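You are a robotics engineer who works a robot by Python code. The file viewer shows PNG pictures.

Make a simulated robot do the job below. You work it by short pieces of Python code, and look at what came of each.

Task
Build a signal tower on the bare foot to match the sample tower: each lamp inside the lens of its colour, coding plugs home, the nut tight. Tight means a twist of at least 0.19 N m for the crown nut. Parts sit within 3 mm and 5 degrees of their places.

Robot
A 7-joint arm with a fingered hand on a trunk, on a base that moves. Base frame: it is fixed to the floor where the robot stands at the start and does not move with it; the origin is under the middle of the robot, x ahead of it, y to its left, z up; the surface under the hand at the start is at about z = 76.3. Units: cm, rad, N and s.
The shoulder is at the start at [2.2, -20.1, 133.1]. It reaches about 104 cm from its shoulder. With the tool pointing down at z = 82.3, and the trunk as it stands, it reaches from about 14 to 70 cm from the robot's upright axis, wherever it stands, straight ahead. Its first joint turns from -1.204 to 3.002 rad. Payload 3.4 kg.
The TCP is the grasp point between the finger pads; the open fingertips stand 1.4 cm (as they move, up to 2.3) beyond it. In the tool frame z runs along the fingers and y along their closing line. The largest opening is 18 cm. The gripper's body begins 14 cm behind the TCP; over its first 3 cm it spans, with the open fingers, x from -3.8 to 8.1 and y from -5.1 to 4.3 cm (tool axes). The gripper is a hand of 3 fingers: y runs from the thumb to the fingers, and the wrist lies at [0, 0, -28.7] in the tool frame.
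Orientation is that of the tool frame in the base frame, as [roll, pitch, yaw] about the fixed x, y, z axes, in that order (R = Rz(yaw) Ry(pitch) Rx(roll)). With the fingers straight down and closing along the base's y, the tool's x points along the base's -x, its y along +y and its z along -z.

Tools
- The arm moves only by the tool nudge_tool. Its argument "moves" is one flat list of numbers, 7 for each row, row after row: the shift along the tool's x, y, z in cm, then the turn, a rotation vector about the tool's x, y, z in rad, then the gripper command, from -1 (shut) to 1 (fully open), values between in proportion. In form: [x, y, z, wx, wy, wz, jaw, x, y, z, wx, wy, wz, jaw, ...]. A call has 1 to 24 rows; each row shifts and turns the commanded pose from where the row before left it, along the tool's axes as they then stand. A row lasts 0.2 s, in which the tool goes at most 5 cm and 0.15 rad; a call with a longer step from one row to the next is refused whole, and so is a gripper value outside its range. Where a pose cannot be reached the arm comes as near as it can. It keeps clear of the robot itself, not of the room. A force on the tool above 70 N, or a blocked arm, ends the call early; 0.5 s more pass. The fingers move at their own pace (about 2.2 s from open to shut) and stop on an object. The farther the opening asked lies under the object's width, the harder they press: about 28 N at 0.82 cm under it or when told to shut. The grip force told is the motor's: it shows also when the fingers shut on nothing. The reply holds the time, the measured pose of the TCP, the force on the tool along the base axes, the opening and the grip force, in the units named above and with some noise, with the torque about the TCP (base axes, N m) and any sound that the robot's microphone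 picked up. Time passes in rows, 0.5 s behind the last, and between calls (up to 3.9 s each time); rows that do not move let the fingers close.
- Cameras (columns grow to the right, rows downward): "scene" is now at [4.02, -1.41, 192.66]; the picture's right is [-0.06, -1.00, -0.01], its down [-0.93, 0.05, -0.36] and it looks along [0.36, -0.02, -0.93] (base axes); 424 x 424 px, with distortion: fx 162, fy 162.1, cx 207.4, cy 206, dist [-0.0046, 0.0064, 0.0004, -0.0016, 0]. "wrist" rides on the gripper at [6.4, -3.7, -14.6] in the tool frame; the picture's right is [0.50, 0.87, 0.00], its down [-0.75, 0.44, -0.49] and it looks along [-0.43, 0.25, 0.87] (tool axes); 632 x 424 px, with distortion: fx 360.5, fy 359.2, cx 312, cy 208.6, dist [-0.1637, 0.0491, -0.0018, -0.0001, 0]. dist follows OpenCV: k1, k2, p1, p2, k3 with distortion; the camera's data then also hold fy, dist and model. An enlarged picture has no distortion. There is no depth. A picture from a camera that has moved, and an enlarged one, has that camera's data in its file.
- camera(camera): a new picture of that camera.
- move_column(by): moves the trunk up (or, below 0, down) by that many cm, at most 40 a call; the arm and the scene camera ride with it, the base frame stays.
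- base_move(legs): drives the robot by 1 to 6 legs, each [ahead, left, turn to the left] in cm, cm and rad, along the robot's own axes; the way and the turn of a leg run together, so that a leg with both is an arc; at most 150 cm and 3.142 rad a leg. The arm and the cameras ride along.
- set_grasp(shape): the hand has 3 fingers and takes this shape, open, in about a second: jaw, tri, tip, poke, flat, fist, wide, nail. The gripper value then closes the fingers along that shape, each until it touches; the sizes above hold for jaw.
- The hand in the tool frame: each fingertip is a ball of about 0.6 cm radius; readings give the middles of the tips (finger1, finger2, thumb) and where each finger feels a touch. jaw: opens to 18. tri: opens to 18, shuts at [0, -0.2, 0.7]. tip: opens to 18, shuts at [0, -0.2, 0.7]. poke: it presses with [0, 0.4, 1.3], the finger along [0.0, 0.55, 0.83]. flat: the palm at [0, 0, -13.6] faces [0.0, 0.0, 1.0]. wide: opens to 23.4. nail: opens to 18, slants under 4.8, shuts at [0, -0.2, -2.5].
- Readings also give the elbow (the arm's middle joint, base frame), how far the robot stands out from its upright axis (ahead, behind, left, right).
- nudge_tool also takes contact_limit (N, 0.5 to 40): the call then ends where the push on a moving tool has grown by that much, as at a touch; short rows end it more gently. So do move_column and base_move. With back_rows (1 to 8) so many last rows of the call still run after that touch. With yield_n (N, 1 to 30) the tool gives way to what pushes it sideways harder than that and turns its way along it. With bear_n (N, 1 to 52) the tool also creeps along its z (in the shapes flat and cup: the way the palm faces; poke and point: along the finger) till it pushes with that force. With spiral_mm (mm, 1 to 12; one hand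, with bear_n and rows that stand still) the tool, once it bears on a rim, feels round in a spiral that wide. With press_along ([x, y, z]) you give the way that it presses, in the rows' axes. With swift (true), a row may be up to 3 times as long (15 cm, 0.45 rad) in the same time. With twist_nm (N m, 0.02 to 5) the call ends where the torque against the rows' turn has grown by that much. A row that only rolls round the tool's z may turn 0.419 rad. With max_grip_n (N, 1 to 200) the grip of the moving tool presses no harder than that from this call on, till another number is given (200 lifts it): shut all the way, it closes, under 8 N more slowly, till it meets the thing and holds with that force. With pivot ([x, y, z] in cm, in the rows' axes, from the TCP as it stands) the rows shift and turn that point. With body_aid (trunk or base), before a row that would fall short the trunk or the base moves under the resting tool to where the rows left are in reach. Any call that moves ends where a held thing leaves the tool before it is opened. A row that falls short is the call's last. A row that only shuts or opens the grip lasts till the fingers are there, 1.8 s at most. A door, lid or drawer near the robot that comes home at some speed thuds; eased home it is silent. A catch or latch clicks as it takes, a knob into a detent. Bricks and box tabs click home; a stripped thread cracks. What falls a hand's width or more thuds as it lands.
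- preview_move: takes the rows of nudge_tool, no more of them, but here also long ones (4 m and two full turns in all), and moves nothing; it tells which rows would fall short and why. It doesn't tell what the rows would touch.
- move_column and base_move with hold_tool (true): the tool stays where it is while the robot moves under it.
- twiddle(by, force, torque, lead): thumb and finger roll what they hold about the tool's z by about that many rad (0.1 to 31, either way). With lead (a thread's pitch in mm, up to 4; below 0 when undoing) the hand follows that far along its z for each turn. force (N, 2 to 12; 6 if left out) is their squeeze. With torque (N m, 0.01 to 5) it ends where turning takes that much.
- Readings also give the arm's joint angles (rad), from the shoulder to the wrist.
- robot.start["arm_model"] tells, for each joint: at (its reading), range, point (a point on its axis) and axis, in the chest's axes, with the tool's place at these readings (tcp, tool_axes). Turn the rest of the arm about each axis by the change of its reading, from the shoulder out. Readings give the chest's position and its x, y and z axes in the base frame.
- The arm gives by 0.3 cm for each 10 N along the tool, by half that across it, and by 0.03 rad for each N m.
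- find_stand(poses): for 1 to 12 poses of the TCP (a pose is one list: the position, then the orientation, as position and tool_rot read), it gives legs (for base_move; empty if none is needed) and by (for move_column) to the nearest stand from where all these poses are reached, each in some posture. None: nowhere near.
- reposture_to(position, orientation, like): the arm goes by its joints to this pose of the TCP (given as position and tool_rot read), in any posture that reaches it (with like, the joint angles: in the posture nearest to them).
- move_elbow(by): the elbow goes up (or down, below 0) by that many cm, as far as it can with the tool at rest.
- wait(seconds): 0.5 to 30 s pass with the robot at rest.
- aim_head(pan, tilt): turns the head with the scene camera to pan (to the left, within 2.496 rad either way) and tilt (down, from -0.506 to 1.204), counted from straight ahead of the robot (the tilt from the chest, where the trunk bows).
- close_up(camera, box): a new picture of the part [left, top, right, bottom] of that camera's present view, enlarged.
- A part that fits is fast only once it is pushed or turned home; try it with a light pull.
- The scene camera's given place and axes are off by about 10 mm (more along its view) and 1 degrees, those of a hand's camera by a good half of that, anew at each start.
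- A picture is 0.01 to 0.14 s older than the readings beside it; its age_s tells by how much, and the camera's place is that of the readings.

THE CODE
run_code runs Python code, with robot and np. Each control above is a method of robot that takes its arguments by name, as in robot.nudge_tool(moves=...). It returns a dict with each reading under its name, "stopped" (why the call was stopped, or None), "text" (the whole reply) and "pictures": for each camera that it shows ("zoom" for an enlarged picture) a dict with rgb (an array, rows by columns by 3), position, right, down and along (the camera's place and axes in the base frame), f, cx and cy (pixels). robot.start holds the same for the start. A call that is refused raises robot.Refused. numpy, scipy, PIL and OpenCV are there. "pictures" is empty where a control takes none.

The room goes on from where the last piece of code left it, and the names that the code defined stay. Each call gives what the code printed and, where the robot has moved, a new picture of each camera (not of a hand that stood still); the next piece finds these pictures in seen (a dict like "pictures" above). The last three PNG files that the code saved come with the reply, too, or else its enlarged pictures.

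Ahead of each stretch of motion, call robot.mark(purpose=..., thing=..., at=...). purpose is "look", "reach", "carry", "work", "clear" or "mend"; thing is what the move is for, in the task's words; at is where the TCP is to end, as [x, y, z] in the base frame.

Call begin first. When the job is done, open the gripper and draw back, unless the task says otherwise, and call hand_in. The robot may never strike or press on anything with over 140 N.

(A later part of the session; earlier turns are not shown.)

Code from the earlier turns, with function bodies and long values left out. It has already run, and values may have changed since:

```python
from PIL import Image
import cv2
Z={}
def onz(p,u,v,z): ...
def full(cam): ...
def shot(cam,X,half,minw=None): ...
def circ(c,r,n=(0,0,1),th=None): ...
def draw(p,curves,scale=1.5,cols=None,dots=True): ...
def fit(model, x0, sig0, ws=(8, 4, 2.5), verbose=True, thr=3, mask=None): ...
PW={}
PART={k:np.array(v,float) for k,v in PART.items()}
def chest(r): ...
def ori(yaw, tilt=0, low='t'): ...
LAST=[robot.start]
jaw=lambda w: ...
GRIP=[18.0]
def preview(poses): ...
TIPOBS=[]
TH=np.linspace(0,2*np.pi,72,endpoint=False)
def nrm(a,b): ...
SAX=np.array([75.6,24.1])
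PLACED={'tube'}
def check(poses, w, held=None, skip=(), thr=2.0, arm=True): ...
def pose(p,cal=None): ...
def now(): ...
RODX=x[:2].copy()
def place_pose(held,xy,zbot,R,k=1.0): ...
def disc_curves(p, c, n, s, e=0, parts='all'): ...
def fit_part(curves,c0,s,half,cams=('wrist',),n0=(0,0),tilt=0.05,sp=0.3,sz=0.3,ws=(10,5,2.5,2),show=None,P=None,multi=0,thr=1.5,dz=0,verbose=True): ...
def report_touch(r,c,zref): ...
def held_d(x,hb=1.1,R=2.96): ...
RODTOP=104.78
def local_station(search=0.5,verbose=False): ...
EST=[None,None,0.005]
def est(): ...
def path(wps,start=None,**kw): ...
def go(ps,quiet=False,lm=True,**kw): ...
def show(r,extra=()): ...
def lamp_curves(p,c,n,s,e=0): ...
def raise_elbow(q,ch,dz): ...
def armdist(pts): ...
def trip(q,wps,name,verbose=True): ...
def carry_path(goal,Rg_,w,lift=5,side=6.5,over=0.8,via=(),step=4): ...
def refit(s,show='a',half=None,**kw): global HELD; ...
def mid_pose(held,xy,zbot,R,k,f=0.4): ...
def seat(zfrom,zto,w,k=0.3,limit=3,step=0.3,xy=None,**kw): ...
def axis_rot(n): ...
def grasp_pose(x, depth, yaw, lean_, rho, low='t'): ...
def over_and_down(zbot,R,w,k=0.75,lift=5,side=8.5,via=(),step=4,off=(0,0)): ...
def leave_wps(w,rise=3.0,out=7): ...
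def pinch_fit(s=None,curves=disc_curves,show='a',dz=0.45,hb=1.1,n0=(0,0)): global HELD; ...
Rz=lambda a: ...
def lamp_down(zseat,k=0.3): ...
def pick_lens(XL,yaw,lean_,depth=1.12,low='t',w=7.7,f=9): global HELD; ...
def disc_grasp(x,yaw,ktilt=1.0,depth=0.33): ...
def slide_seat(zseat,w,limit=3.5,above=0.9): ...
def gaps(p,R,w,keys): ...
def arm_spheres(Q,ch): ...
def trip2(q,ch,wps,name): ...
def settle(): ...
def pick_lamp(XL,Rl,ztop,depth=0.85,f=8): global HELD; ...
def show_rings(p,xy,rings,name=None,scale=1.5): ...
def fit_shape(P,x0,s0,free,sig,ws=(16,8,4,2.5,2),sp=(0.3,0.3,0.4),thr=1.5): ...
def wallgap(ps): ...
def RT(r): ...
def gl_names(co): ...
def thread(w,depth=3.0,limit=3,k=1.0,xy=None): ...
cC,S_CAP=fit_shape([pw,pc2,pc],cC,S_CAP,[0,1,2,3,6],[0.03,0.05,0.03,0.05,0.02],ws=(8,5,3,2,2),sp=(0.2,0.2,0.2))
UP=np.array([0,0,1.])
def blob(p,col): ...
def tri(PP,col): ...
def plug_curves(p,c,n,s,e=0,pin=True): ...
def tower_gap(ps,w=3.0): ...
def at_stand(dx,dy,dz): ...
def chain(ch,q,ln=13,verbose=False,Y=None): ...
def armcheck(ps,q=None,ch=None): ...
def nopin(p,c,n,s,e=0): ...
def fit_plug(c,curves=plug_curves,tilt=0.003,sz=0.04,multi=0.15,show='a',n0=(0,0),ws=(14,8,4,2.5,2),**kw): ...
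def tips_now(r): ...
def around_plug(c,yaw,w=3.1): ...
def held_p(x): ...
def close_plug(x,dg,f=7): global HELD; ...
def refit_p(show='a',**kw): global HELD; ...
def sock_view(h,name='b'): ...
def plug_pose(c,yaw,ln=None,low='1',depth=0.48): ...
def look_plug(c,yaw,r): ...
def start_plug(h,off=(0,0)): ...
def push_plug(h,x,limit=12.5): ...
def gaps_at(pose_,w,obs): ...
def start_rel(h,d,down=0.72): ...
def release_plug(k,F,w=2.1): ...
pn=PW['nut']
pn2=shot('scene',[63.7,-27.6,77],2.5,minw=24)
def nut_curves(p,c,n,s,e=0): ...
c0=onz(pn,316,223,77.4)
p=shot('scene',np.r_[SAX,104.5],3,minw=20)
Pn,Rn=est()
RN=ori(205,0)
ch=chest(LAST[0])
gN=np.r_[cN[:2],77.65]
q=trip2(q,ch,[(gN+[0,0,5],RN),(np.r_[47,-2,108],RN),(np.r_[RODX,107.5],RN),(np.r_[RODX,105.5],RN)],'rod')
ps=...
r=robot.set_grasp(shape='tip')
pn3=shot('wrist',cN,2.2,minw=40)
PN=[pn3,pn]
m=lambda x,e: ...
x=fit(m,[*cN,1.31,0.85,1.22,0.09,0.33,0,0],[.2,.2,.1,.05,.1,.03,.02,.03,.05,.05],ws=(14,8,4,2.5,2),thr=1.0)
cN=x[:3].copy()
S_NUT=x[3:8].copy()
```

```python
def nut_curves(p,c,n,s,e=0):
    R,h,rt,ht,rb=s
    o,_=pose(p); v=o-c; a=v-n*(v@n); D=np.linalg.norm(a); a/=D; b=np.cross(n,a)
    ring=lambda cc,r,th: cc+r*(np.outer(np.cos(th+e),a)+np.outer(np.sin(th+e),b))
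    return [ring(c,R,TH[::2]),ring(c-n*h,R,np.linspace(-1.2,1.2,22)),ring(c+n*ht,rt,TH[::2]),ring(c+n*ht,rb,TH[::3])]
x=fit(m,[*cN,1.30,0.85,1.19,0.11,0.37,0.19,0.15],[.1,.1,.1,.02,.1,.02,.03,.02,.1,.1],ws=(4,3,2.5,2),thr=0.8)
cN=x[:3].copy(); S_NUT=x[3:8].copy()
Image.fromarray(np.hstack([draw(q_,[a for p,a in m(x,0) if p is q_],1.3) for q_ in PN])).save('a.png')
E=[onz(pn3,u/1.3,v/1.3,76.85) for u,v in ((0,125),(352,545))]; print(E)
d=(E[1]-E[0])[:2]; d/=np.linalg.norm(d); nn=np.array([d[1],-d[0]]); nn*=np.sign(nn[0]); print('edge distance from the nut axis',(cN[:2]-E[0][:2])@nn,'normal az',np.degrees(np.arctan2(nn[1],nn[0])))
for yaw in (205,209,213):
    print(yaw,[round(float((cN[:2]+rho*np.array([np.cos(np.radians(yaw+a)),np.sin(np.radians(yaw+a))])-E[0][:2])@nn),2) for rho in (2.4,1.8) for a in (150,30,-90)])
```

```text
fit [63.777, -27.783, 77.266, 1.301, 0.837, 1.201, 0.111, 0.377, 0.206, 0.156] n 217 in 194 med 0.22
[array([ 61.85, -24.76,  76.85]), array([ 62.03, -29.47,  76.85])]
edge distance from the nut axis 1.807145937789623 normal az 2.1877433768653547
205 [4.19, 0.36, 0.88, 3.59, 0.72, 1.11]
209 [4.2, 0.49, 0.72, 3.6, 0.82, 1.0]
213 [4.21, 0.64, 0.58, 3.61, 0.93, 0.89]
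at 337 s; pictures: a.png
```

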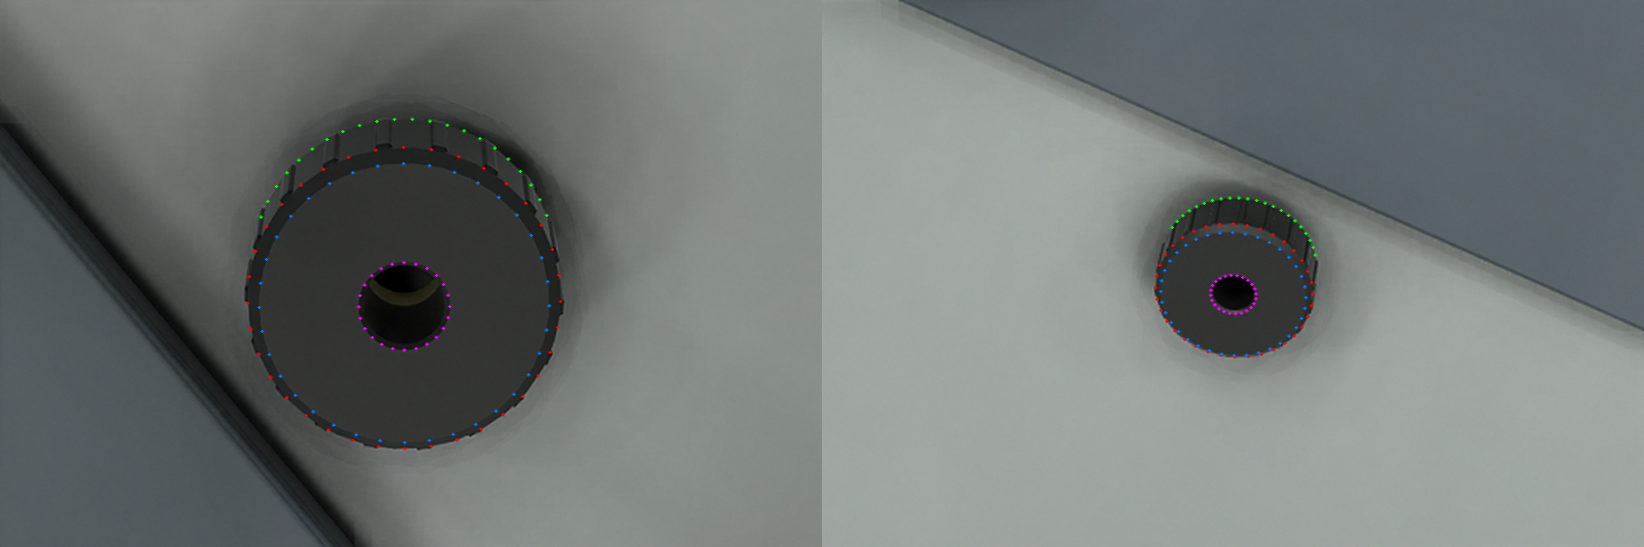

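```python
RN=ori(212,0); gN=np.r_[cN[:2]+[0.08,0],cN[2]-0.3+0.7]
P,R=est()
ps=path([(gN+[0,0,3.5],RN,3.5),(gN+[0,0,1.3],RN,3.5)],step=0.8,blend=0.5)
print(len(ps))
r=go(ps)
def fit_nut(c,show='a',**kw): return fit_part(nut_curves,c,S_NUT,2.0,dz=-0.3,show=show,**{**dict(tilt=0.003,sz=0.08,multi=0.15,ws=(14,8,4,2.5,2),thr=0.8),**kw})
xn=fit_nut(cN); T=tips_now(r); print((T-xn[:3]).round(2),np.linalg.norm(T[:,:2]-xn[:2],axis=1))
```

```text
8
t 339.5 | F [0.6, -0.4, 0.9] | grip 3.94/8.6N | tips [[2.16, 1.17, 0.72], [-2.17, 1.17, 0.76], [-0.01, -2.49, 0.7]] | q [0.92, 0.984, -1.065, 0.618, -1.724, 1.253, -2.217]
   at [ 63.79 -27.68  79.1 ] miss [-0.06  0.1   0.14] mrad [3.9 4.  0.8] marks 1 elbow [29.52, -27.76, 120.14]
   part at [63.795, -27.71, 77.376] tilt deg [-0.    0.02] score 92 / 118
[[ 2.45  0.19  1.  ]
 [-1.22 -2.11  0.96]
 [-1.33  2.14  1.04]] [2.45 2.44 2.52]
at 340 s; pictures: scene, wrist, a.png
```

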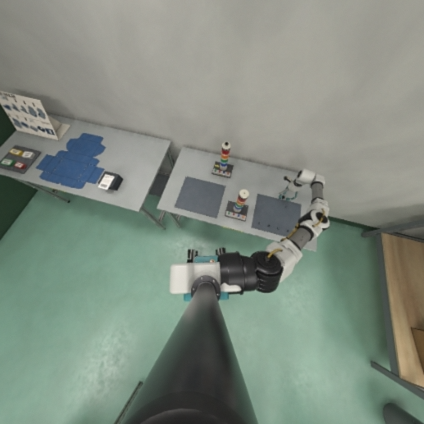

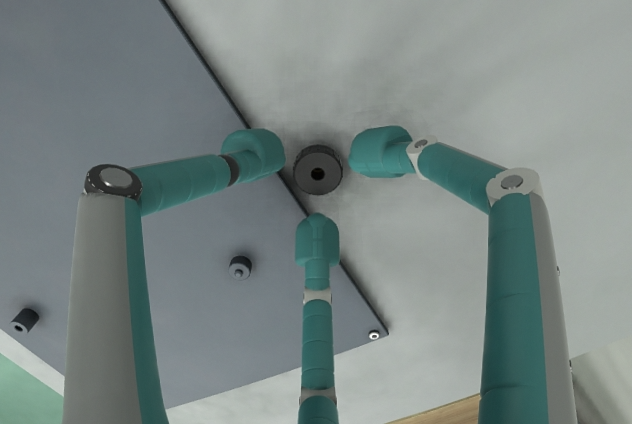

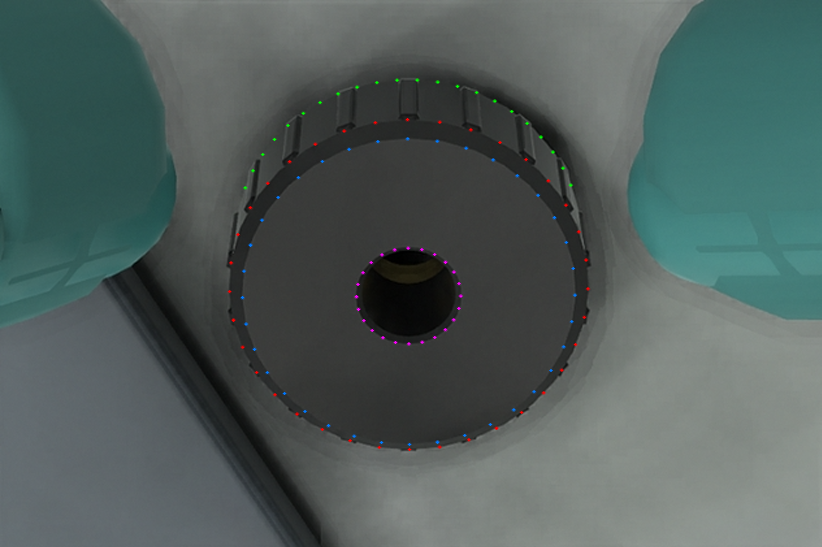

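```python
Pe,Re=est(); P,R=now()
g=Pe+np.r_[xn[:2]-P[:2]+[0.08,0],-1.3]
ps=path([(g+[0,0,0.9],RN,3.5),(g,RN,3.5)],step=0.3,ease=False,blend=0)
r=go(ps,contact_limit=2)
xn=fit_nut(xn[:3]); T=tips_now(r); print((T-xn[:3]).round(2),np.linalg.norm(T[:,:2]-xn[:2],axis=1))
```

```text
t 340.9 | F [0.2, 0.0, 0.6] | grip 3.42/0.0N | tips [[1.96, 1.24, 0.64], [-2.17, 1.17, 0.76], [0.07, -2.4, 0.68]] | q [0.906, 0.967, -1.066, 0.595, -1.724, 1.222, -2.225]
   at [ 63.87 -27.65  77.82] miss [-0.03  0.1   0.07] mrad [-2.5 -5.6  1.4] marks 1 elbow [29.87, -27.18, 119.32]
   part at [63.797, -27.679, 77.383] tilt deg [-0.02  0.04] score 91 / 118
[[ 2.4   0.01 -0.19]
 [-1.13 -2.12 -0.33]
 [-1.13  2.09 -0.26]] [2.4  2.41 2.38]
at 341 s; pictures: scene, wrist, a.png
```

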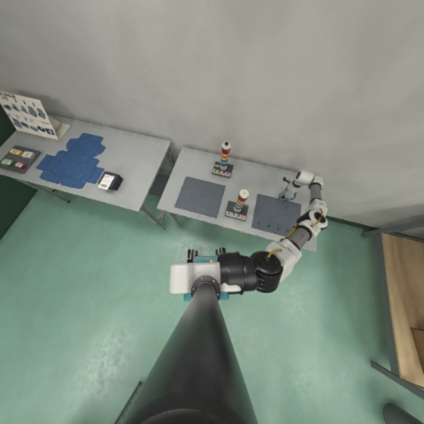

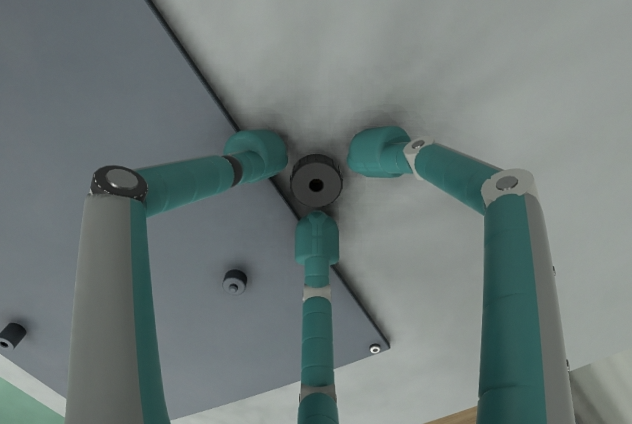

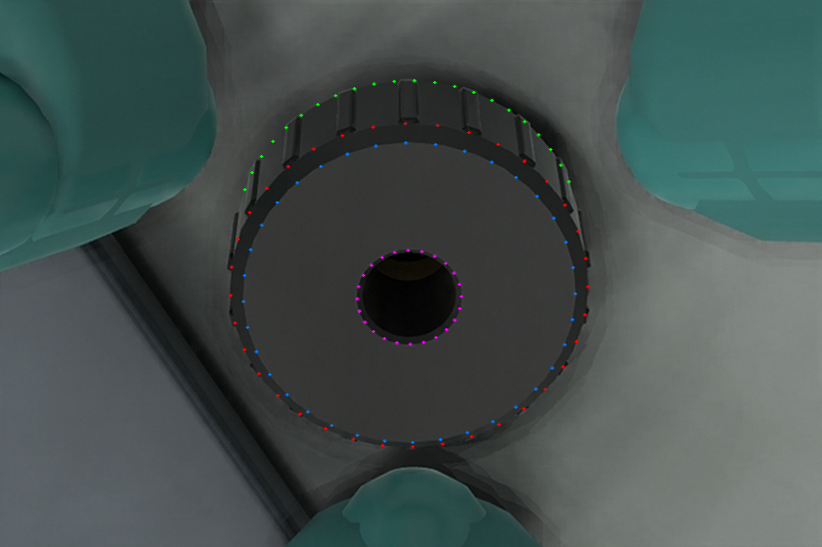

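```python
Pe,Re=est(); g=Pe+[-0.04,0,-0.07]
r=go([(g,Re,3.0),(g,Re,0.0)],max_grip_n=8)
HNUT=1.1
xn=fit_nut(xn[:3],tilt=0.06); report_touch(r,xn,xn[2]); HELD=held_d(xn,HNUT,1.32); print(HELD)
PLACED.add('nut')
Pn,Rn=est(); ROD2=np.array([43.55,4.32])
goal,R1=place_pose(HELD,ROD2,RODTOP+0.8,Rn,0.7)
ps=carry_path(goal,R1,0,lift=5,step=4.5,side=7.5,over=1.0)
check(ps,2.5,HELD,arm=False); armcheck(ps); preview(ps)
```

```text
t 341.9 | F [-0.1, 0.0, -0.2] | grip 2.97/7.9N | tips [[1.33, 0.84, 0.59], [-1.52, 0.75, 0.59], [0.0, -1.8, 0.56]] | q [0.906, 0.967, -1.065, 0.593, -1.724, 1.222, -2.227] | touch [[1.06, 0.48, 0.5], [-1.1, 0.56, 0.64], [-0.13, -1.41, 0.49]]
   at [ 63.86 -27.71  77.77] miss [0.   0.01 0.07] mrad [-1.8 -3.5  0.9] marks 1 elbow [29.87, -27.18, 119.32]
   part at [63.771, -27.625, 77.441] tilt deg [-0.12  0.01] score 72 / 118
   fingertips radius [1.66 1.72 1.68] height [-0.25 -0.26 -0.24]
   touch radius [1.24 1.27 1.3 ] height [-0.17 -0.31 -0.17]
(array([-0.03, -0.12,  1.43]), array([ 0.,  0., -1.]), 1.32, 1.1)
clearances under 2.0: {'rod': '1.5@13', 'held-rod': '1.2@13', 'stack': '1.1@13', 'held-stack': '1.4@13'} 
arm: q [ 1.2   1.02 -1.02  1.87 -1.7   1.85 -1.01] elbow [ 32. -28. 127.] gap tower 20.8 sample 37.0 err 0.0 margin 0.15 j6
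14 rows: every row is in reach | fingertips at the last pose, as now bent (base frame): [[45.2, 4.3, 106.5], [42.7, 2.8, 106.5], [42.6, 5.8, 106.5]]
at 342 s; pictures: scene, wrist, a.png
```

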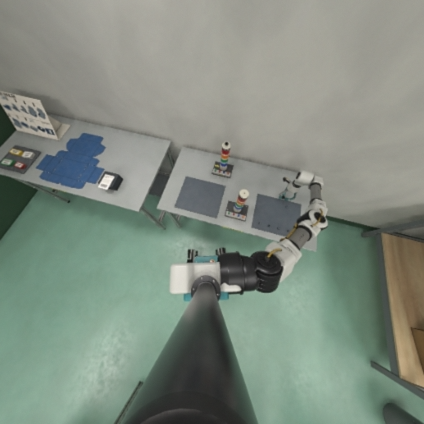

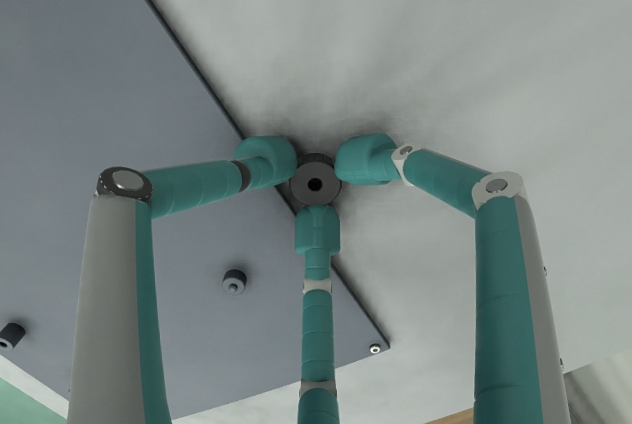

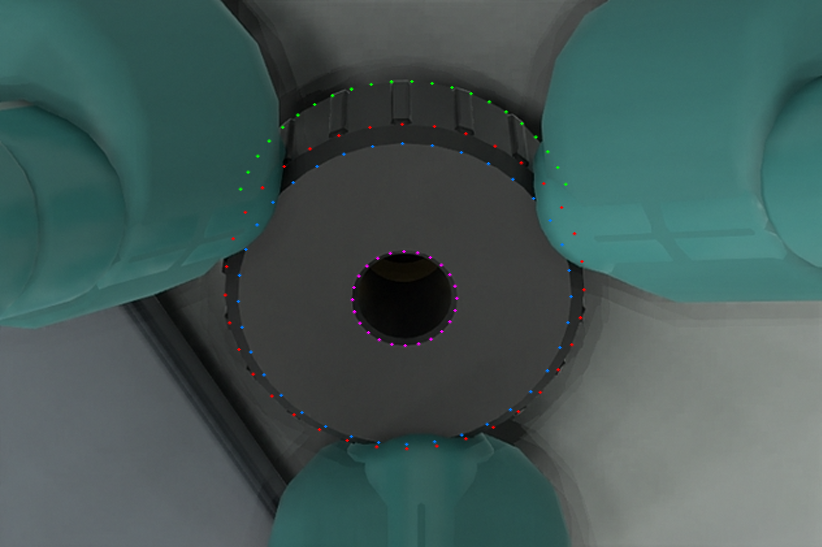

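```python
robot.mark(purpose='carry',thing='crown nut',at=[float(goal[0]),float(goal[1]),106.0])
r=go(ps,max_grip_n=8)
# the rod tip against the cap, from the picture taken when the cap was let go
pc_=Z['cap_on']; pc_['ws']=1
capx=np.array([43.528,4.352,103.721])
mm=lambda x,e:[(pc_,circ(np.r_[x[:2],x[2]],x[3],th=TH[::2]+e)),(pc_,circ(np.r_[x[4:6],104.03],0.355,th=np.arctan2(*(pose(pc_)[0]-capx)[1::-1])+np.linspace(-1.3,1.3,14)+e))]
xx=fit(mm,[43.53,4.33,104.75,0.18,43.53,4.35],[.1,.1,.02,.03,.1,.1],ws=(14,8,4,2.5),thr=2)
Image.fromarray(draw(pc_,[a for p,a in mm(xx,0)],1.3)).save('c.png'); print('rod tip - cap hole',xx[:2]-xx[4:6])
def nut_now(show='a'):
    global HELD
    P,R=now(); c=P+R@(HELD[0]+HELD[1]*HELD[3]); n=R@HELD[1]
    x=fit_nut(c,show=show,n0=n[:2]/n[2],tilt=0.06,sz=0.06,multi=0.08,ws=(8,5,3,2)); HELD=held_d(x,HNUT,1.32); return x
def cap_curves(p,c,n,s,e=0): return disc_curves(p,c,n,np.r_[s[:6],0],e)[::2]
xn=nut_now()
xc=fit_part(cap_curves,capx,S_CAP,3.8,tilt=0.003,sz=0.03,multi=0.12,ws=(10,5,3,2),show='b')
print('nut bottom - cap axis',(xn[:2]-nrm(xn[3],xn[4])[:2]*HNUT-xc[:2]).round(3),'bottom z',xn[2]-HNUT,HELD[:2])
```

```text
t 345.3 | F [0.1, 0.6, 0.3] | grip 2.92/8.4N | tips [[1.35, 0.8, 0.61], [-1.52, 0.75, 0.59], [0.0, -1.8, 0.56]] | q [1.225, 1.019, -1.033, 1.881, -1.691, 1.848, -0.99] | touch [[0.99, 0.61, 0.65], [-1.16, 0.53, 0.59], [-0.01, -1.39, 0.58]]
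   at [ 43.63   4.13 107.19] miss [-0.01 -0.11  0.18] mrad [-0.4 -3.2  1.2] marks 5 elbow [31.73, -27.76, 127.09]
fit [43.552, 4.316, 104.75, 0.197, 43.543, 4.338] n 49 in 45 med 0.21
rod tip - cap hole [ 0.01 -0.02]
   part at [43.524, 4.224, 106.863] tilt deg [-0.53 -0.31] score 64 / 118
   part at [43.582, 4.267, 103.756] tilt deg [0.01 0.02] score 61 / 144
nut bottom - cap axis [-0.05 -0.04] bottom z 105.76316731646001 (array([-0.03, -0.14,  1.42]), array([-0.01,  0.01, -1.  ]))
at 345 s; pictures: scene, wrist, c.png, a.png, b.png
```

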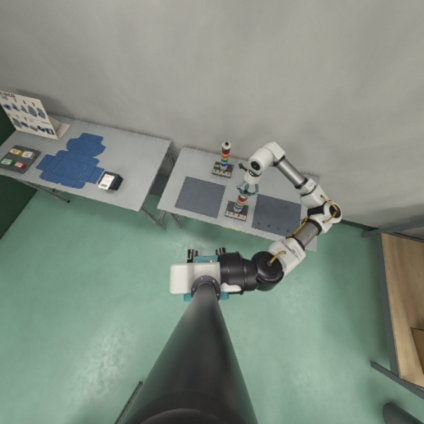

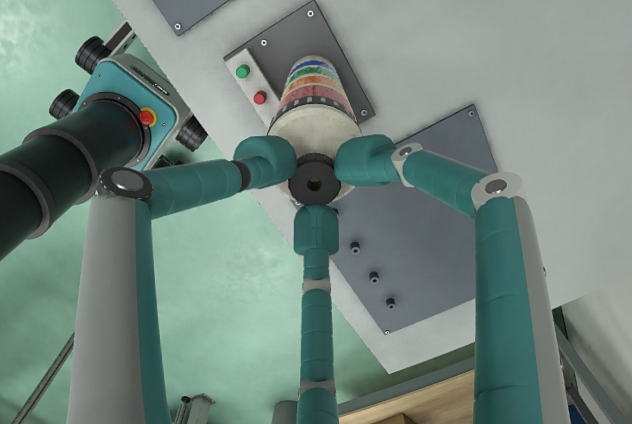

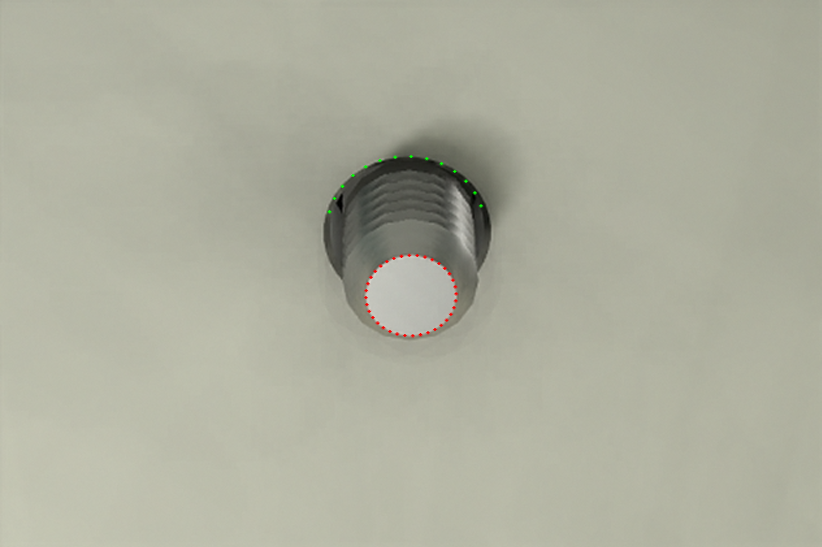

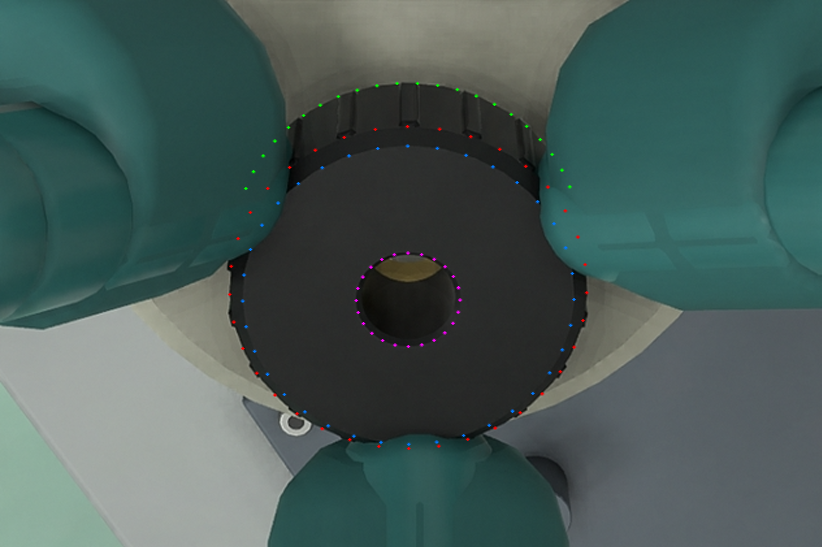

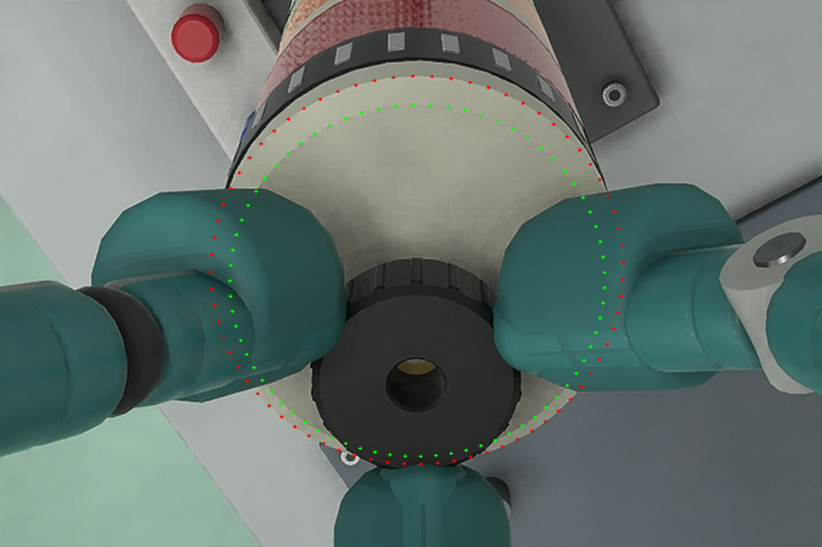

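```python
Pn,Rn=est(); P,R=now()
A=place_pose(HELD,ROD2,105,R,0.6)[1]@R.T
p1=Pn+[0.06,0.025,-0.55]; R1=A@Rn
ps=[(p1,R1,0)]+path([(p1-[0,0,1.1],R1,0)],start=(p1,R1),step=0.14,ease=False)
r=go(ps,contact_limit=2.5)
xn=nut_now()
xc=fit_part(cap_curves,xc[:3],S_CAP,3.8,tilt=0.003,sz=0.03,multi=0.12,ws=(10,5,3,2),show='b')
print('nut bottom - cap axis',(xn[:2]-nrm(xn[3],xn[4])[:2]*HNUT-xc[:2]).round(3),'shoulder z',xn[2],HELD[:2]); print(r['torque'])
```

```text
STOP stopped in row 8: the force on the tool changed by as much as was aske | t 347.5 | F [0.5, -0.2, 1.0] | grip 2.87/8.1N | tips [[1.42, 0.82, 0.57], [-1.36, 0.81, 0.65], [0.0, -1.8, 0.56]] | q [1.206, 1.019, -1.04, 1.873, -1.7, 1.831, -1.0] | touch [[1.17, 0.48, 0.6], [-1.09, 0.5, 0.62], [-0.03, -1.46, 0.59]]
   at [ 43.62   4.08 106.  ] miss [-0.07 -0.08 -0.  ] mrad [2.4 2.  0.3] marks 5 elbow [32.17, -27.95, 126.5]
   part at [43.534, 4.196, 105.67] tilt deg [-0.13  0.05] score 72 / 118
   part at [43.527, 4.25, 103.772] tilt deg [-0.    0.03] score 69 / 144
nut bottom - cap axis [ 0.01 -0.06] shoulder z 105.67043702750145 (array([-0.01, -0.14,  1.43]), array([-0.,  0., -1.]))
[0.0, -0.03, -0.02]
at 347 s; pictures: scene, wrist, a.png, b.png
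```

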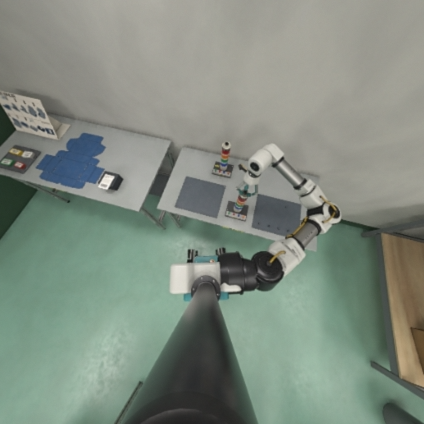

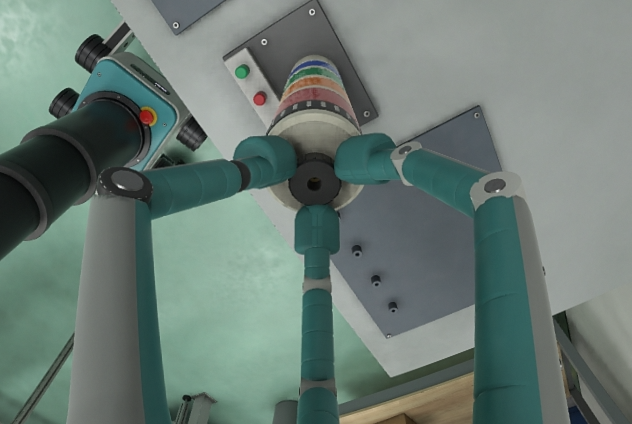

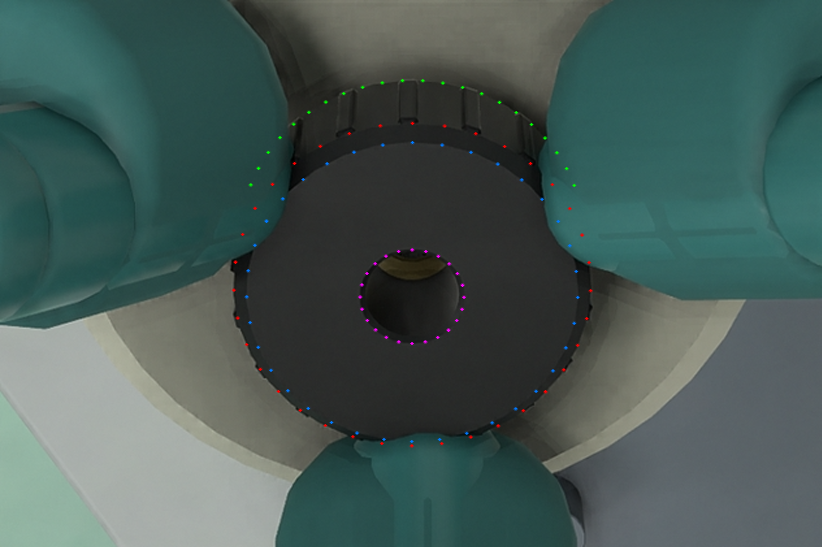

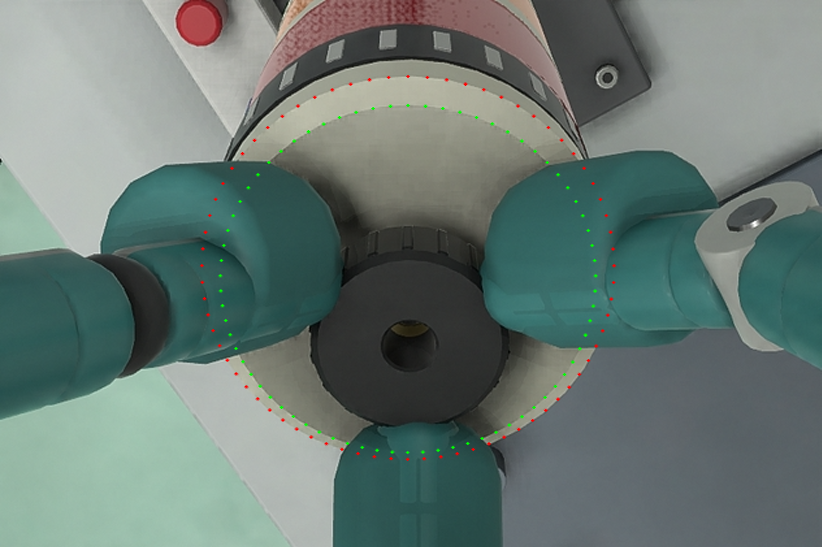

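```python
robot.mark(purpose='work',thing='crown nut',at=[float(v) for v in est()[0]-[0,0,0.5]])
z0=now()[0][2]; pos0=np.array(LAST[0]['position'])
mv=[]
for i in range(20): mv+=[0,0,0,0,0,0.145,-1]
r=robot.nudge_tool(moves=mv,pivot=[0.0,-0.14,0],bear_n=2.5,twist_nm=0.12,max_grip_n=8); show(r); LAST[0]=r
EST[0]+=10; settle(); print(r['torque'],np.array(r['position'])-pos0,r['stopped'])
def nut_state():
    global xn,xc
    xn=nut_now()
    xc=fit_part(cap_curves,xc[:3],S_CAP,3.8,tilt=0.003,sz=0.03,multi=0.12,ws=(10,5,3,2),show='b')
    print('nut - cap axis',(xn[:2]-xc[:2]).round(3),'shoulder z %.3f'%xn[2],'over cap rim %.3f'%(xn[2]-xc[2]),HELD[:2])
nut_state()
```

```text
t 352.1 | F [-1.1, 0.0, 1.4] | grip 2.87/7.9N | tips [[1.42, 0.82, 0.57], [-1.49, 0.73, 0.62], [-0.01, -1.92, 0.61]] | q [1.105, 0.984, -0.904, 1.883, -1.751, 1.895, 1.897] | touch [[0.97, 0.56, 0.62], [-1.13, 0.55, 0.57], [-0.1, -1.5, 0.56]]
   at [ 43.47   4.41 105.93] marks 4
[0.0, -0.03, 0.02] [-0.16  0.27 -0.06] None
   part at [43.6, 4.331, 105.599] tilt deg [ 0.19 -0.08] score 80 / 118
   part at [43.577, 4.313, 103.769] tilt deg [-0.  0.] score 68 / 144
nut - cap axis [0.02 0.02] shoulder z 105.599 over cap rim 1.830 (array([-0.03, -0.14,  1.43]), array([ 0.  , -0.01, -1.  ]))
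at 352 s; pictures: scene, wrist, a.png, b.png
```

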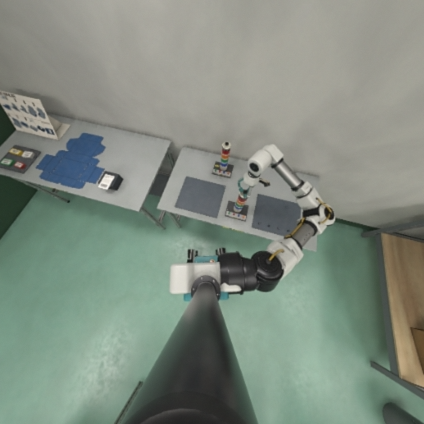

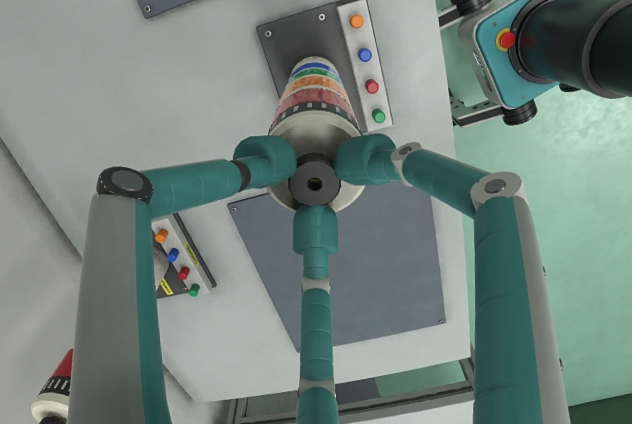

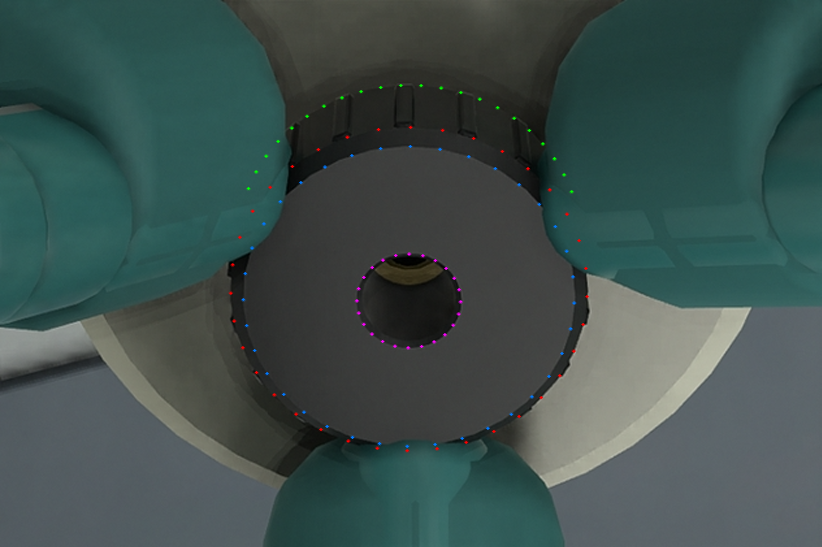

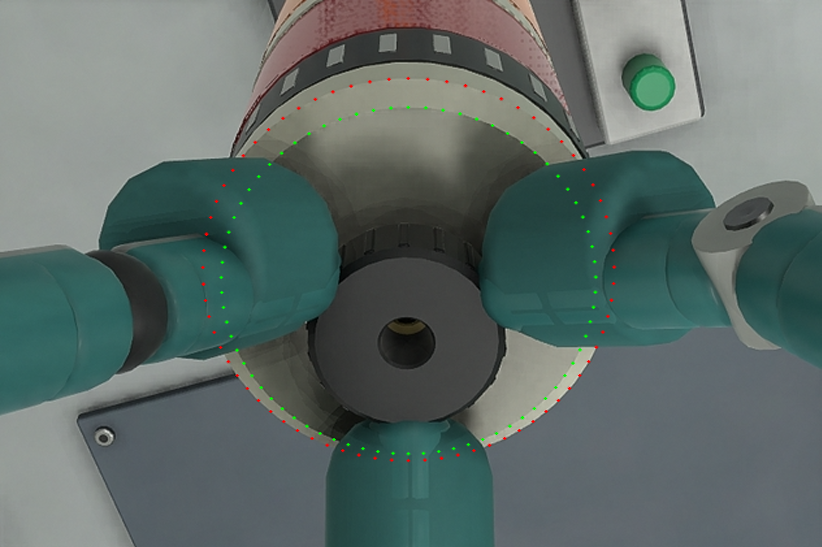

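```python
pos0=np.array(LAST[0]['position']); zs0=xn[2]
r=robot.twiddle(by=12.6,lead=1.0,torque=0.25,force=6); show(r); LAST[0]=r; print(r['text'])
EST[0]+=10; settle()
def nut_state():
    global xn,xc
    xn=fit_nut(xn[:3]-[0,0,0.1],tilt=0.04,sz=0.2,multi=0.08,ws=(10,6,3,2))
    xc=fit_part(cap_curves,xc[:3],S_CAP,3.8,tilt=0.003,sz=0.03,multi=0.12,ws=(10,5,3,2),show='b')
    print('nut - cap axis',(xn[:2]-xc[:2]).round(3),'shoulder z %.3f'%xn[2],'over cap rim %.3f'%(xn[2]-xc[2]),'tips under shoulder',(xn[2]-tips_now(LAST[0])[:,2]).round(2))
nut_state(); print(np.array(r['position'])-pos0, xn[2]-zs0)
```

```text
t 400.4 | F [-0.1, 0.4, -1.1] | grip 3.68/0.1N | tips [[2.22, 1.34, 0.84], [-2.19, 1.22, 0.76], [0.07, -2.49, 0.82]] | q [1.045, 0.958, -0.827, 1.876, -1.784, 1.937, 1.911] | mean force [-0.37, 0.09, 0.11] | fingers rolled 12.601 | strokes 5
clock: 400.4
position: [43.71, 4.36, 105.69]
tool_rot: [-3.141, -0.006, -2.369]
contact_force: [-0.1, 0.4, -1.1]
mean force: [-0.37, 0.09, 0.11]
torque: [0.0, 0.02, -0.01]
grip_width: 3.68
grip_force: 0.1
shape: tip
fingertips: [[2.22, 1.34, 0.84], [-2.19, 1.22, 0.76], [0.07, -2.49, 0.82]]
joint angles: [1.045, 0.958, -0.827, 1.876, -1.784, 1.937, 1.911]
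elbow: [31.63, -26.76, 122.46]
trunk travel left (down, up): [-43.7, 10.5]
robot x, y, heading: [-8.13, 12.77, 0.347]
stands out: [56.2, 29.0, 26.6, 59.4]
chest position: [-7.36, 12.02, 133.14]
chest axes: [[0.9403, 0.3403, -0.009], [-0.3402, 0.9403, 0.0049], [0.0101, -0.0015, 0.9999]]
head pan, tilt: [-0.056, 1.201]
fingers rolled: 12.601
strokes: 5
   at [ 43.62   4.29 105.66] marks 5
   part at [43.598, 4.309, 105.399] tilt deg [-0.03 -0.09] score 96 / 118
   part at [43.573, 4.292, 103.757] tilt deg [0.03 0.04] score 85 / 144
nut - cap axis [0.03 0.02] shoulder z 105.399 over cap rim 1.642 tips under shoulder [0.57 0.51 0.56]
[ 0.13 -0.11 -0.19] -0.19960673778756188
at 400 s; pictures: scene, wrist, a.png, b.png
```

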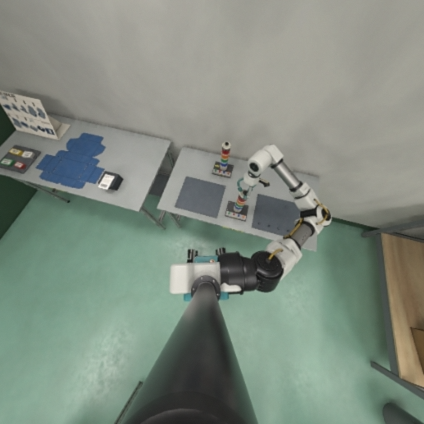

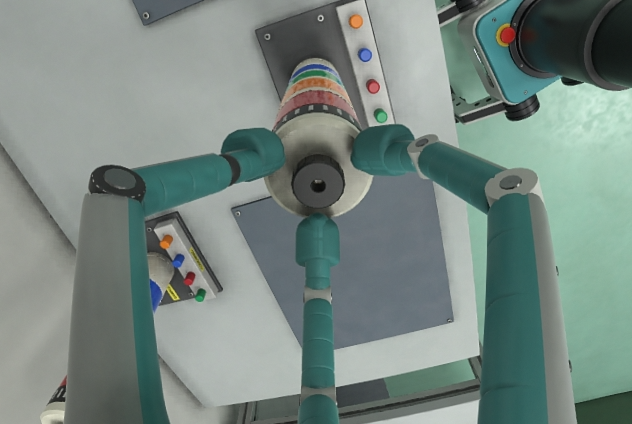

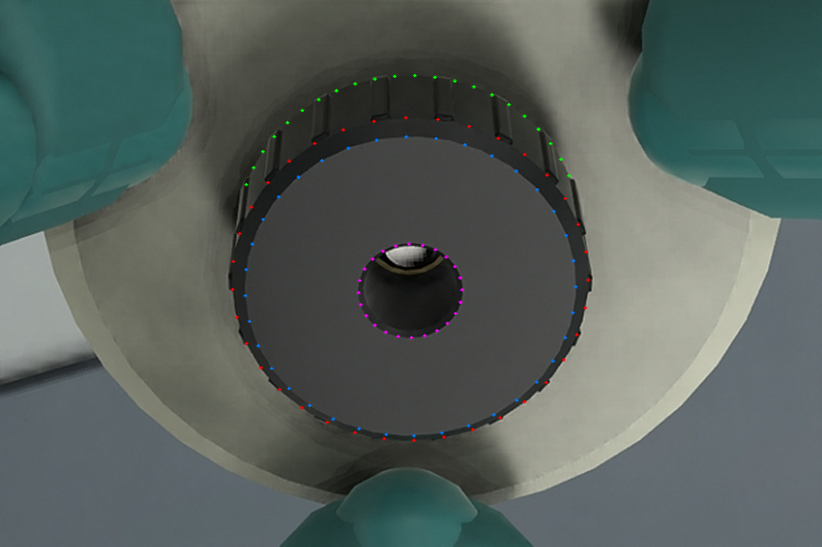

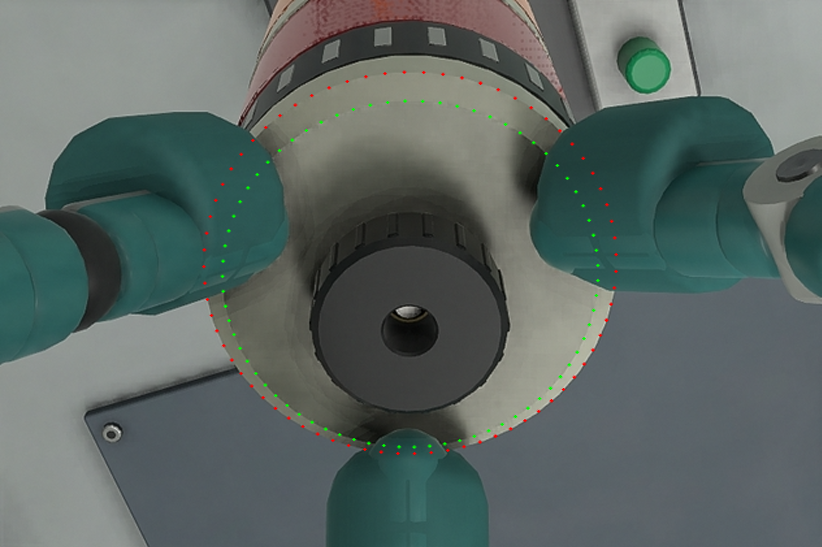

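```python
def roll_rows(a,j,top=0.41):
    n=int(np.ceil(abs(a)/top+0.9)); w=np.ones(n); w[0]=w[-1]=0.55; w*=a/w.sum(); assert np.abs(w).max()<0.419
    return [v for d in w for v in (0,0,0,0,0,float(d),j)]
def stroke(dz,back,fwd,f=6):
    P,R=now(); d=R.T@np.r_[(xn[:2]-P[:2])*0.7,-dz]
    mv=[*map(float,d),0,0,0,jaw(3.7)]+roll_rows(-back,jaw(3.7))+[0,0,0,0,0,0,-1]
    r=robot.nudge_tool(moves=mv,max_grip_n=f); show(r); LAST[0]=r; print('   torque',r['torque'])
    if r['stopped']: return r
    r=robot.nudge_tool(moves=roll_rows(fwd,-1),twist_nm=0.1); show(r); LAST[0]=r; GRIP[0]=0; print('   torque',r['torque'],r['stopped'])
    EST[0]+=10; settle(); nut_state(); return r
r=stroke(0.0,4.6,5.0)
```

```text
t 404.8 | F [-0.3, -0.3, -0.1] | grip 2.26/4.3N | tips [[1.54, 0.89, 0.7], [-1.42, 0.92, 0.63], [0.01, -1.68, 0.77]] | q [1.265, 1.033, -1.136, 1.871, -1.677, 1.782, -2.658] | touch [[1.03, 0.55, 0.75], [-1.08, 0.74, 0.64], [-0.02, -1.31, 0.77]]
   torque [-0.02, -0.02, -0.02]
t 408.2 | F [-0.4, -1.6, 0.4] | grip 2.16/5.6N | tips [[1.57, 0.77, 0.68], [-1.42, 0.92, 0.63], [0.01, -1.68, 0.77]] | q [1.178, 1.009, -1.014, 1.874, -1.716, 1.841, 2.334] | touch [[1.18, 0.54, 0.61], [-1.1, 0.76, 0.72], [0.06, -1.24, 0.71]]
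   torque [-0.02, 0.0, 0.02] None
   at [ 43.62   4.31 105.64] marks 8
   part at [43.594, 4.321, 105.353] tilt deg [0.01 0.01] score 73 / 118
   part at [43.562, 4.314, 103.774] tilt deg [-0.   -0.02] score 68 / 144
nut - cap axis [0.03 0.01] shoulder z 105.353 over cap rim 1.579 tips under shoulder [0.39 0.36 0.48]
at 408 s; pictures: scene, wrist, a.png, b.png
```

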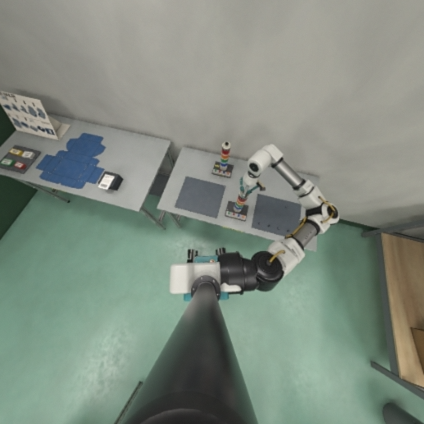

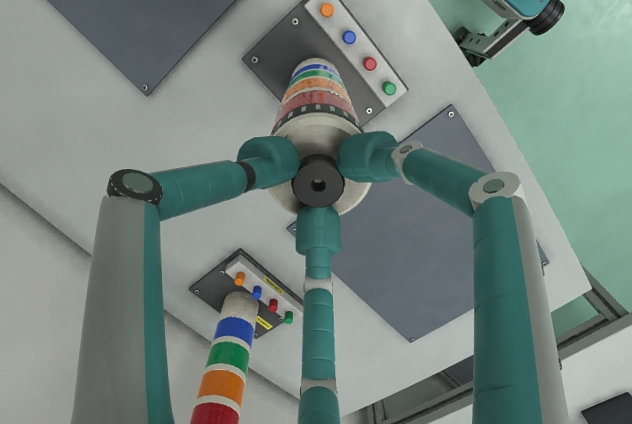

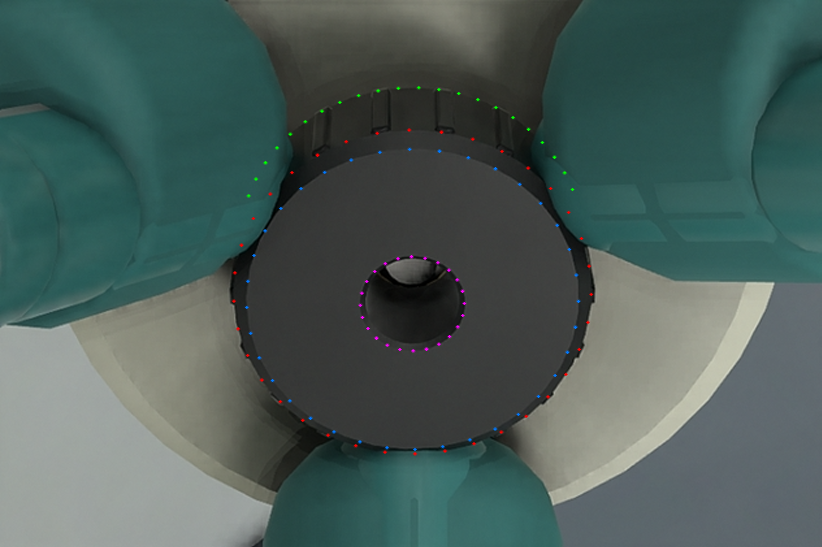

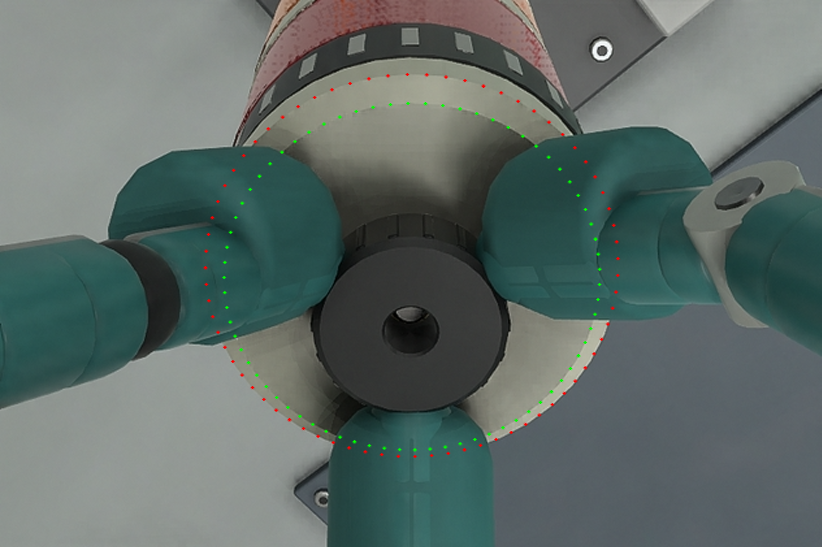

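```python
def stroke(dz,back,fwd,f=6):
    P,R=now(); d=R.T@np.r_[(xn[:2]-P[:2])*0.7,-dz]
    mv=[0,0,0,0,0,0,jaw(3.7)]+[*map(float,d),0,0,0,jaw(3.7)]+roll_rows(-back,jaw(3.7))+[0,0,0,0,0,0,-1]
    r=robot.nudge_tool(moves=mv,max_grip_n=f); show(r); LAST[0]=r; print('   torque',r['torque'])
    if r['stopped']: return r
    r=robot.nudge_tool(moves=roll_rows(fwd,-1),twist_nm=0.1); show(r); LAST[0]=r; GRIP[0]=0; print('   torque',r['torque'],r['stopped'])
    EST[0]+=10; settle(); nut_state(); return r
r=stroke(0.04,5.05,5.05)
```

```text
t 413.7 | F [-0.5, 0.4, 0.4] | grip 2.35/4.3N | tips [[1.58, 0.89, 0.7], [-1.42, 0.92, 0.63], [0.04, -1.79, 0.76]] | q [1.278, 1.033, -1.143, 1.873, -1.672, 1.784, -2.709] | touch [[1.09, 0.65, 0.75], [-1.22, 0.62, 0.72], [-0.13, -1.28, 0.68]]
   torque [-0.01, -0.02, 0.01]
t 417.3 | F [-1.0, -1.0, -0.6] | grip 2.41/6.3N | tips [[1.58, 0.89, 0.7], [-1.51, 0.76, 0.69], [0.0, -1.69, 0.65]] | q [1.171, 1.011, -1.011, 1.878, -1.723, 1.838, 2.332] | touch [[1.11, 0.72, 0.68], [-1.09, 0.63, 0.67], [0.04, -1.34, 0.67]]
   torque [0.0, -0.02, 0.09] None
   at [ 43.63   4.36 105.59] marks 7
   part at [43.588, 4.331, 105.266] tilt deg [-0.09  0.14] score 72 / 118
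   part at [43.553, 4.327, 103.743] tilt deg [0.01 0.02] score 69 / 144
nut - cap axis [0.04 0.  ] shoulder z 105.266 over cap rim 1.523 tips under shoulder [0.38 0.37 0.32]
at 417 s; pictures: scene, wrist, a.png, b.png
```

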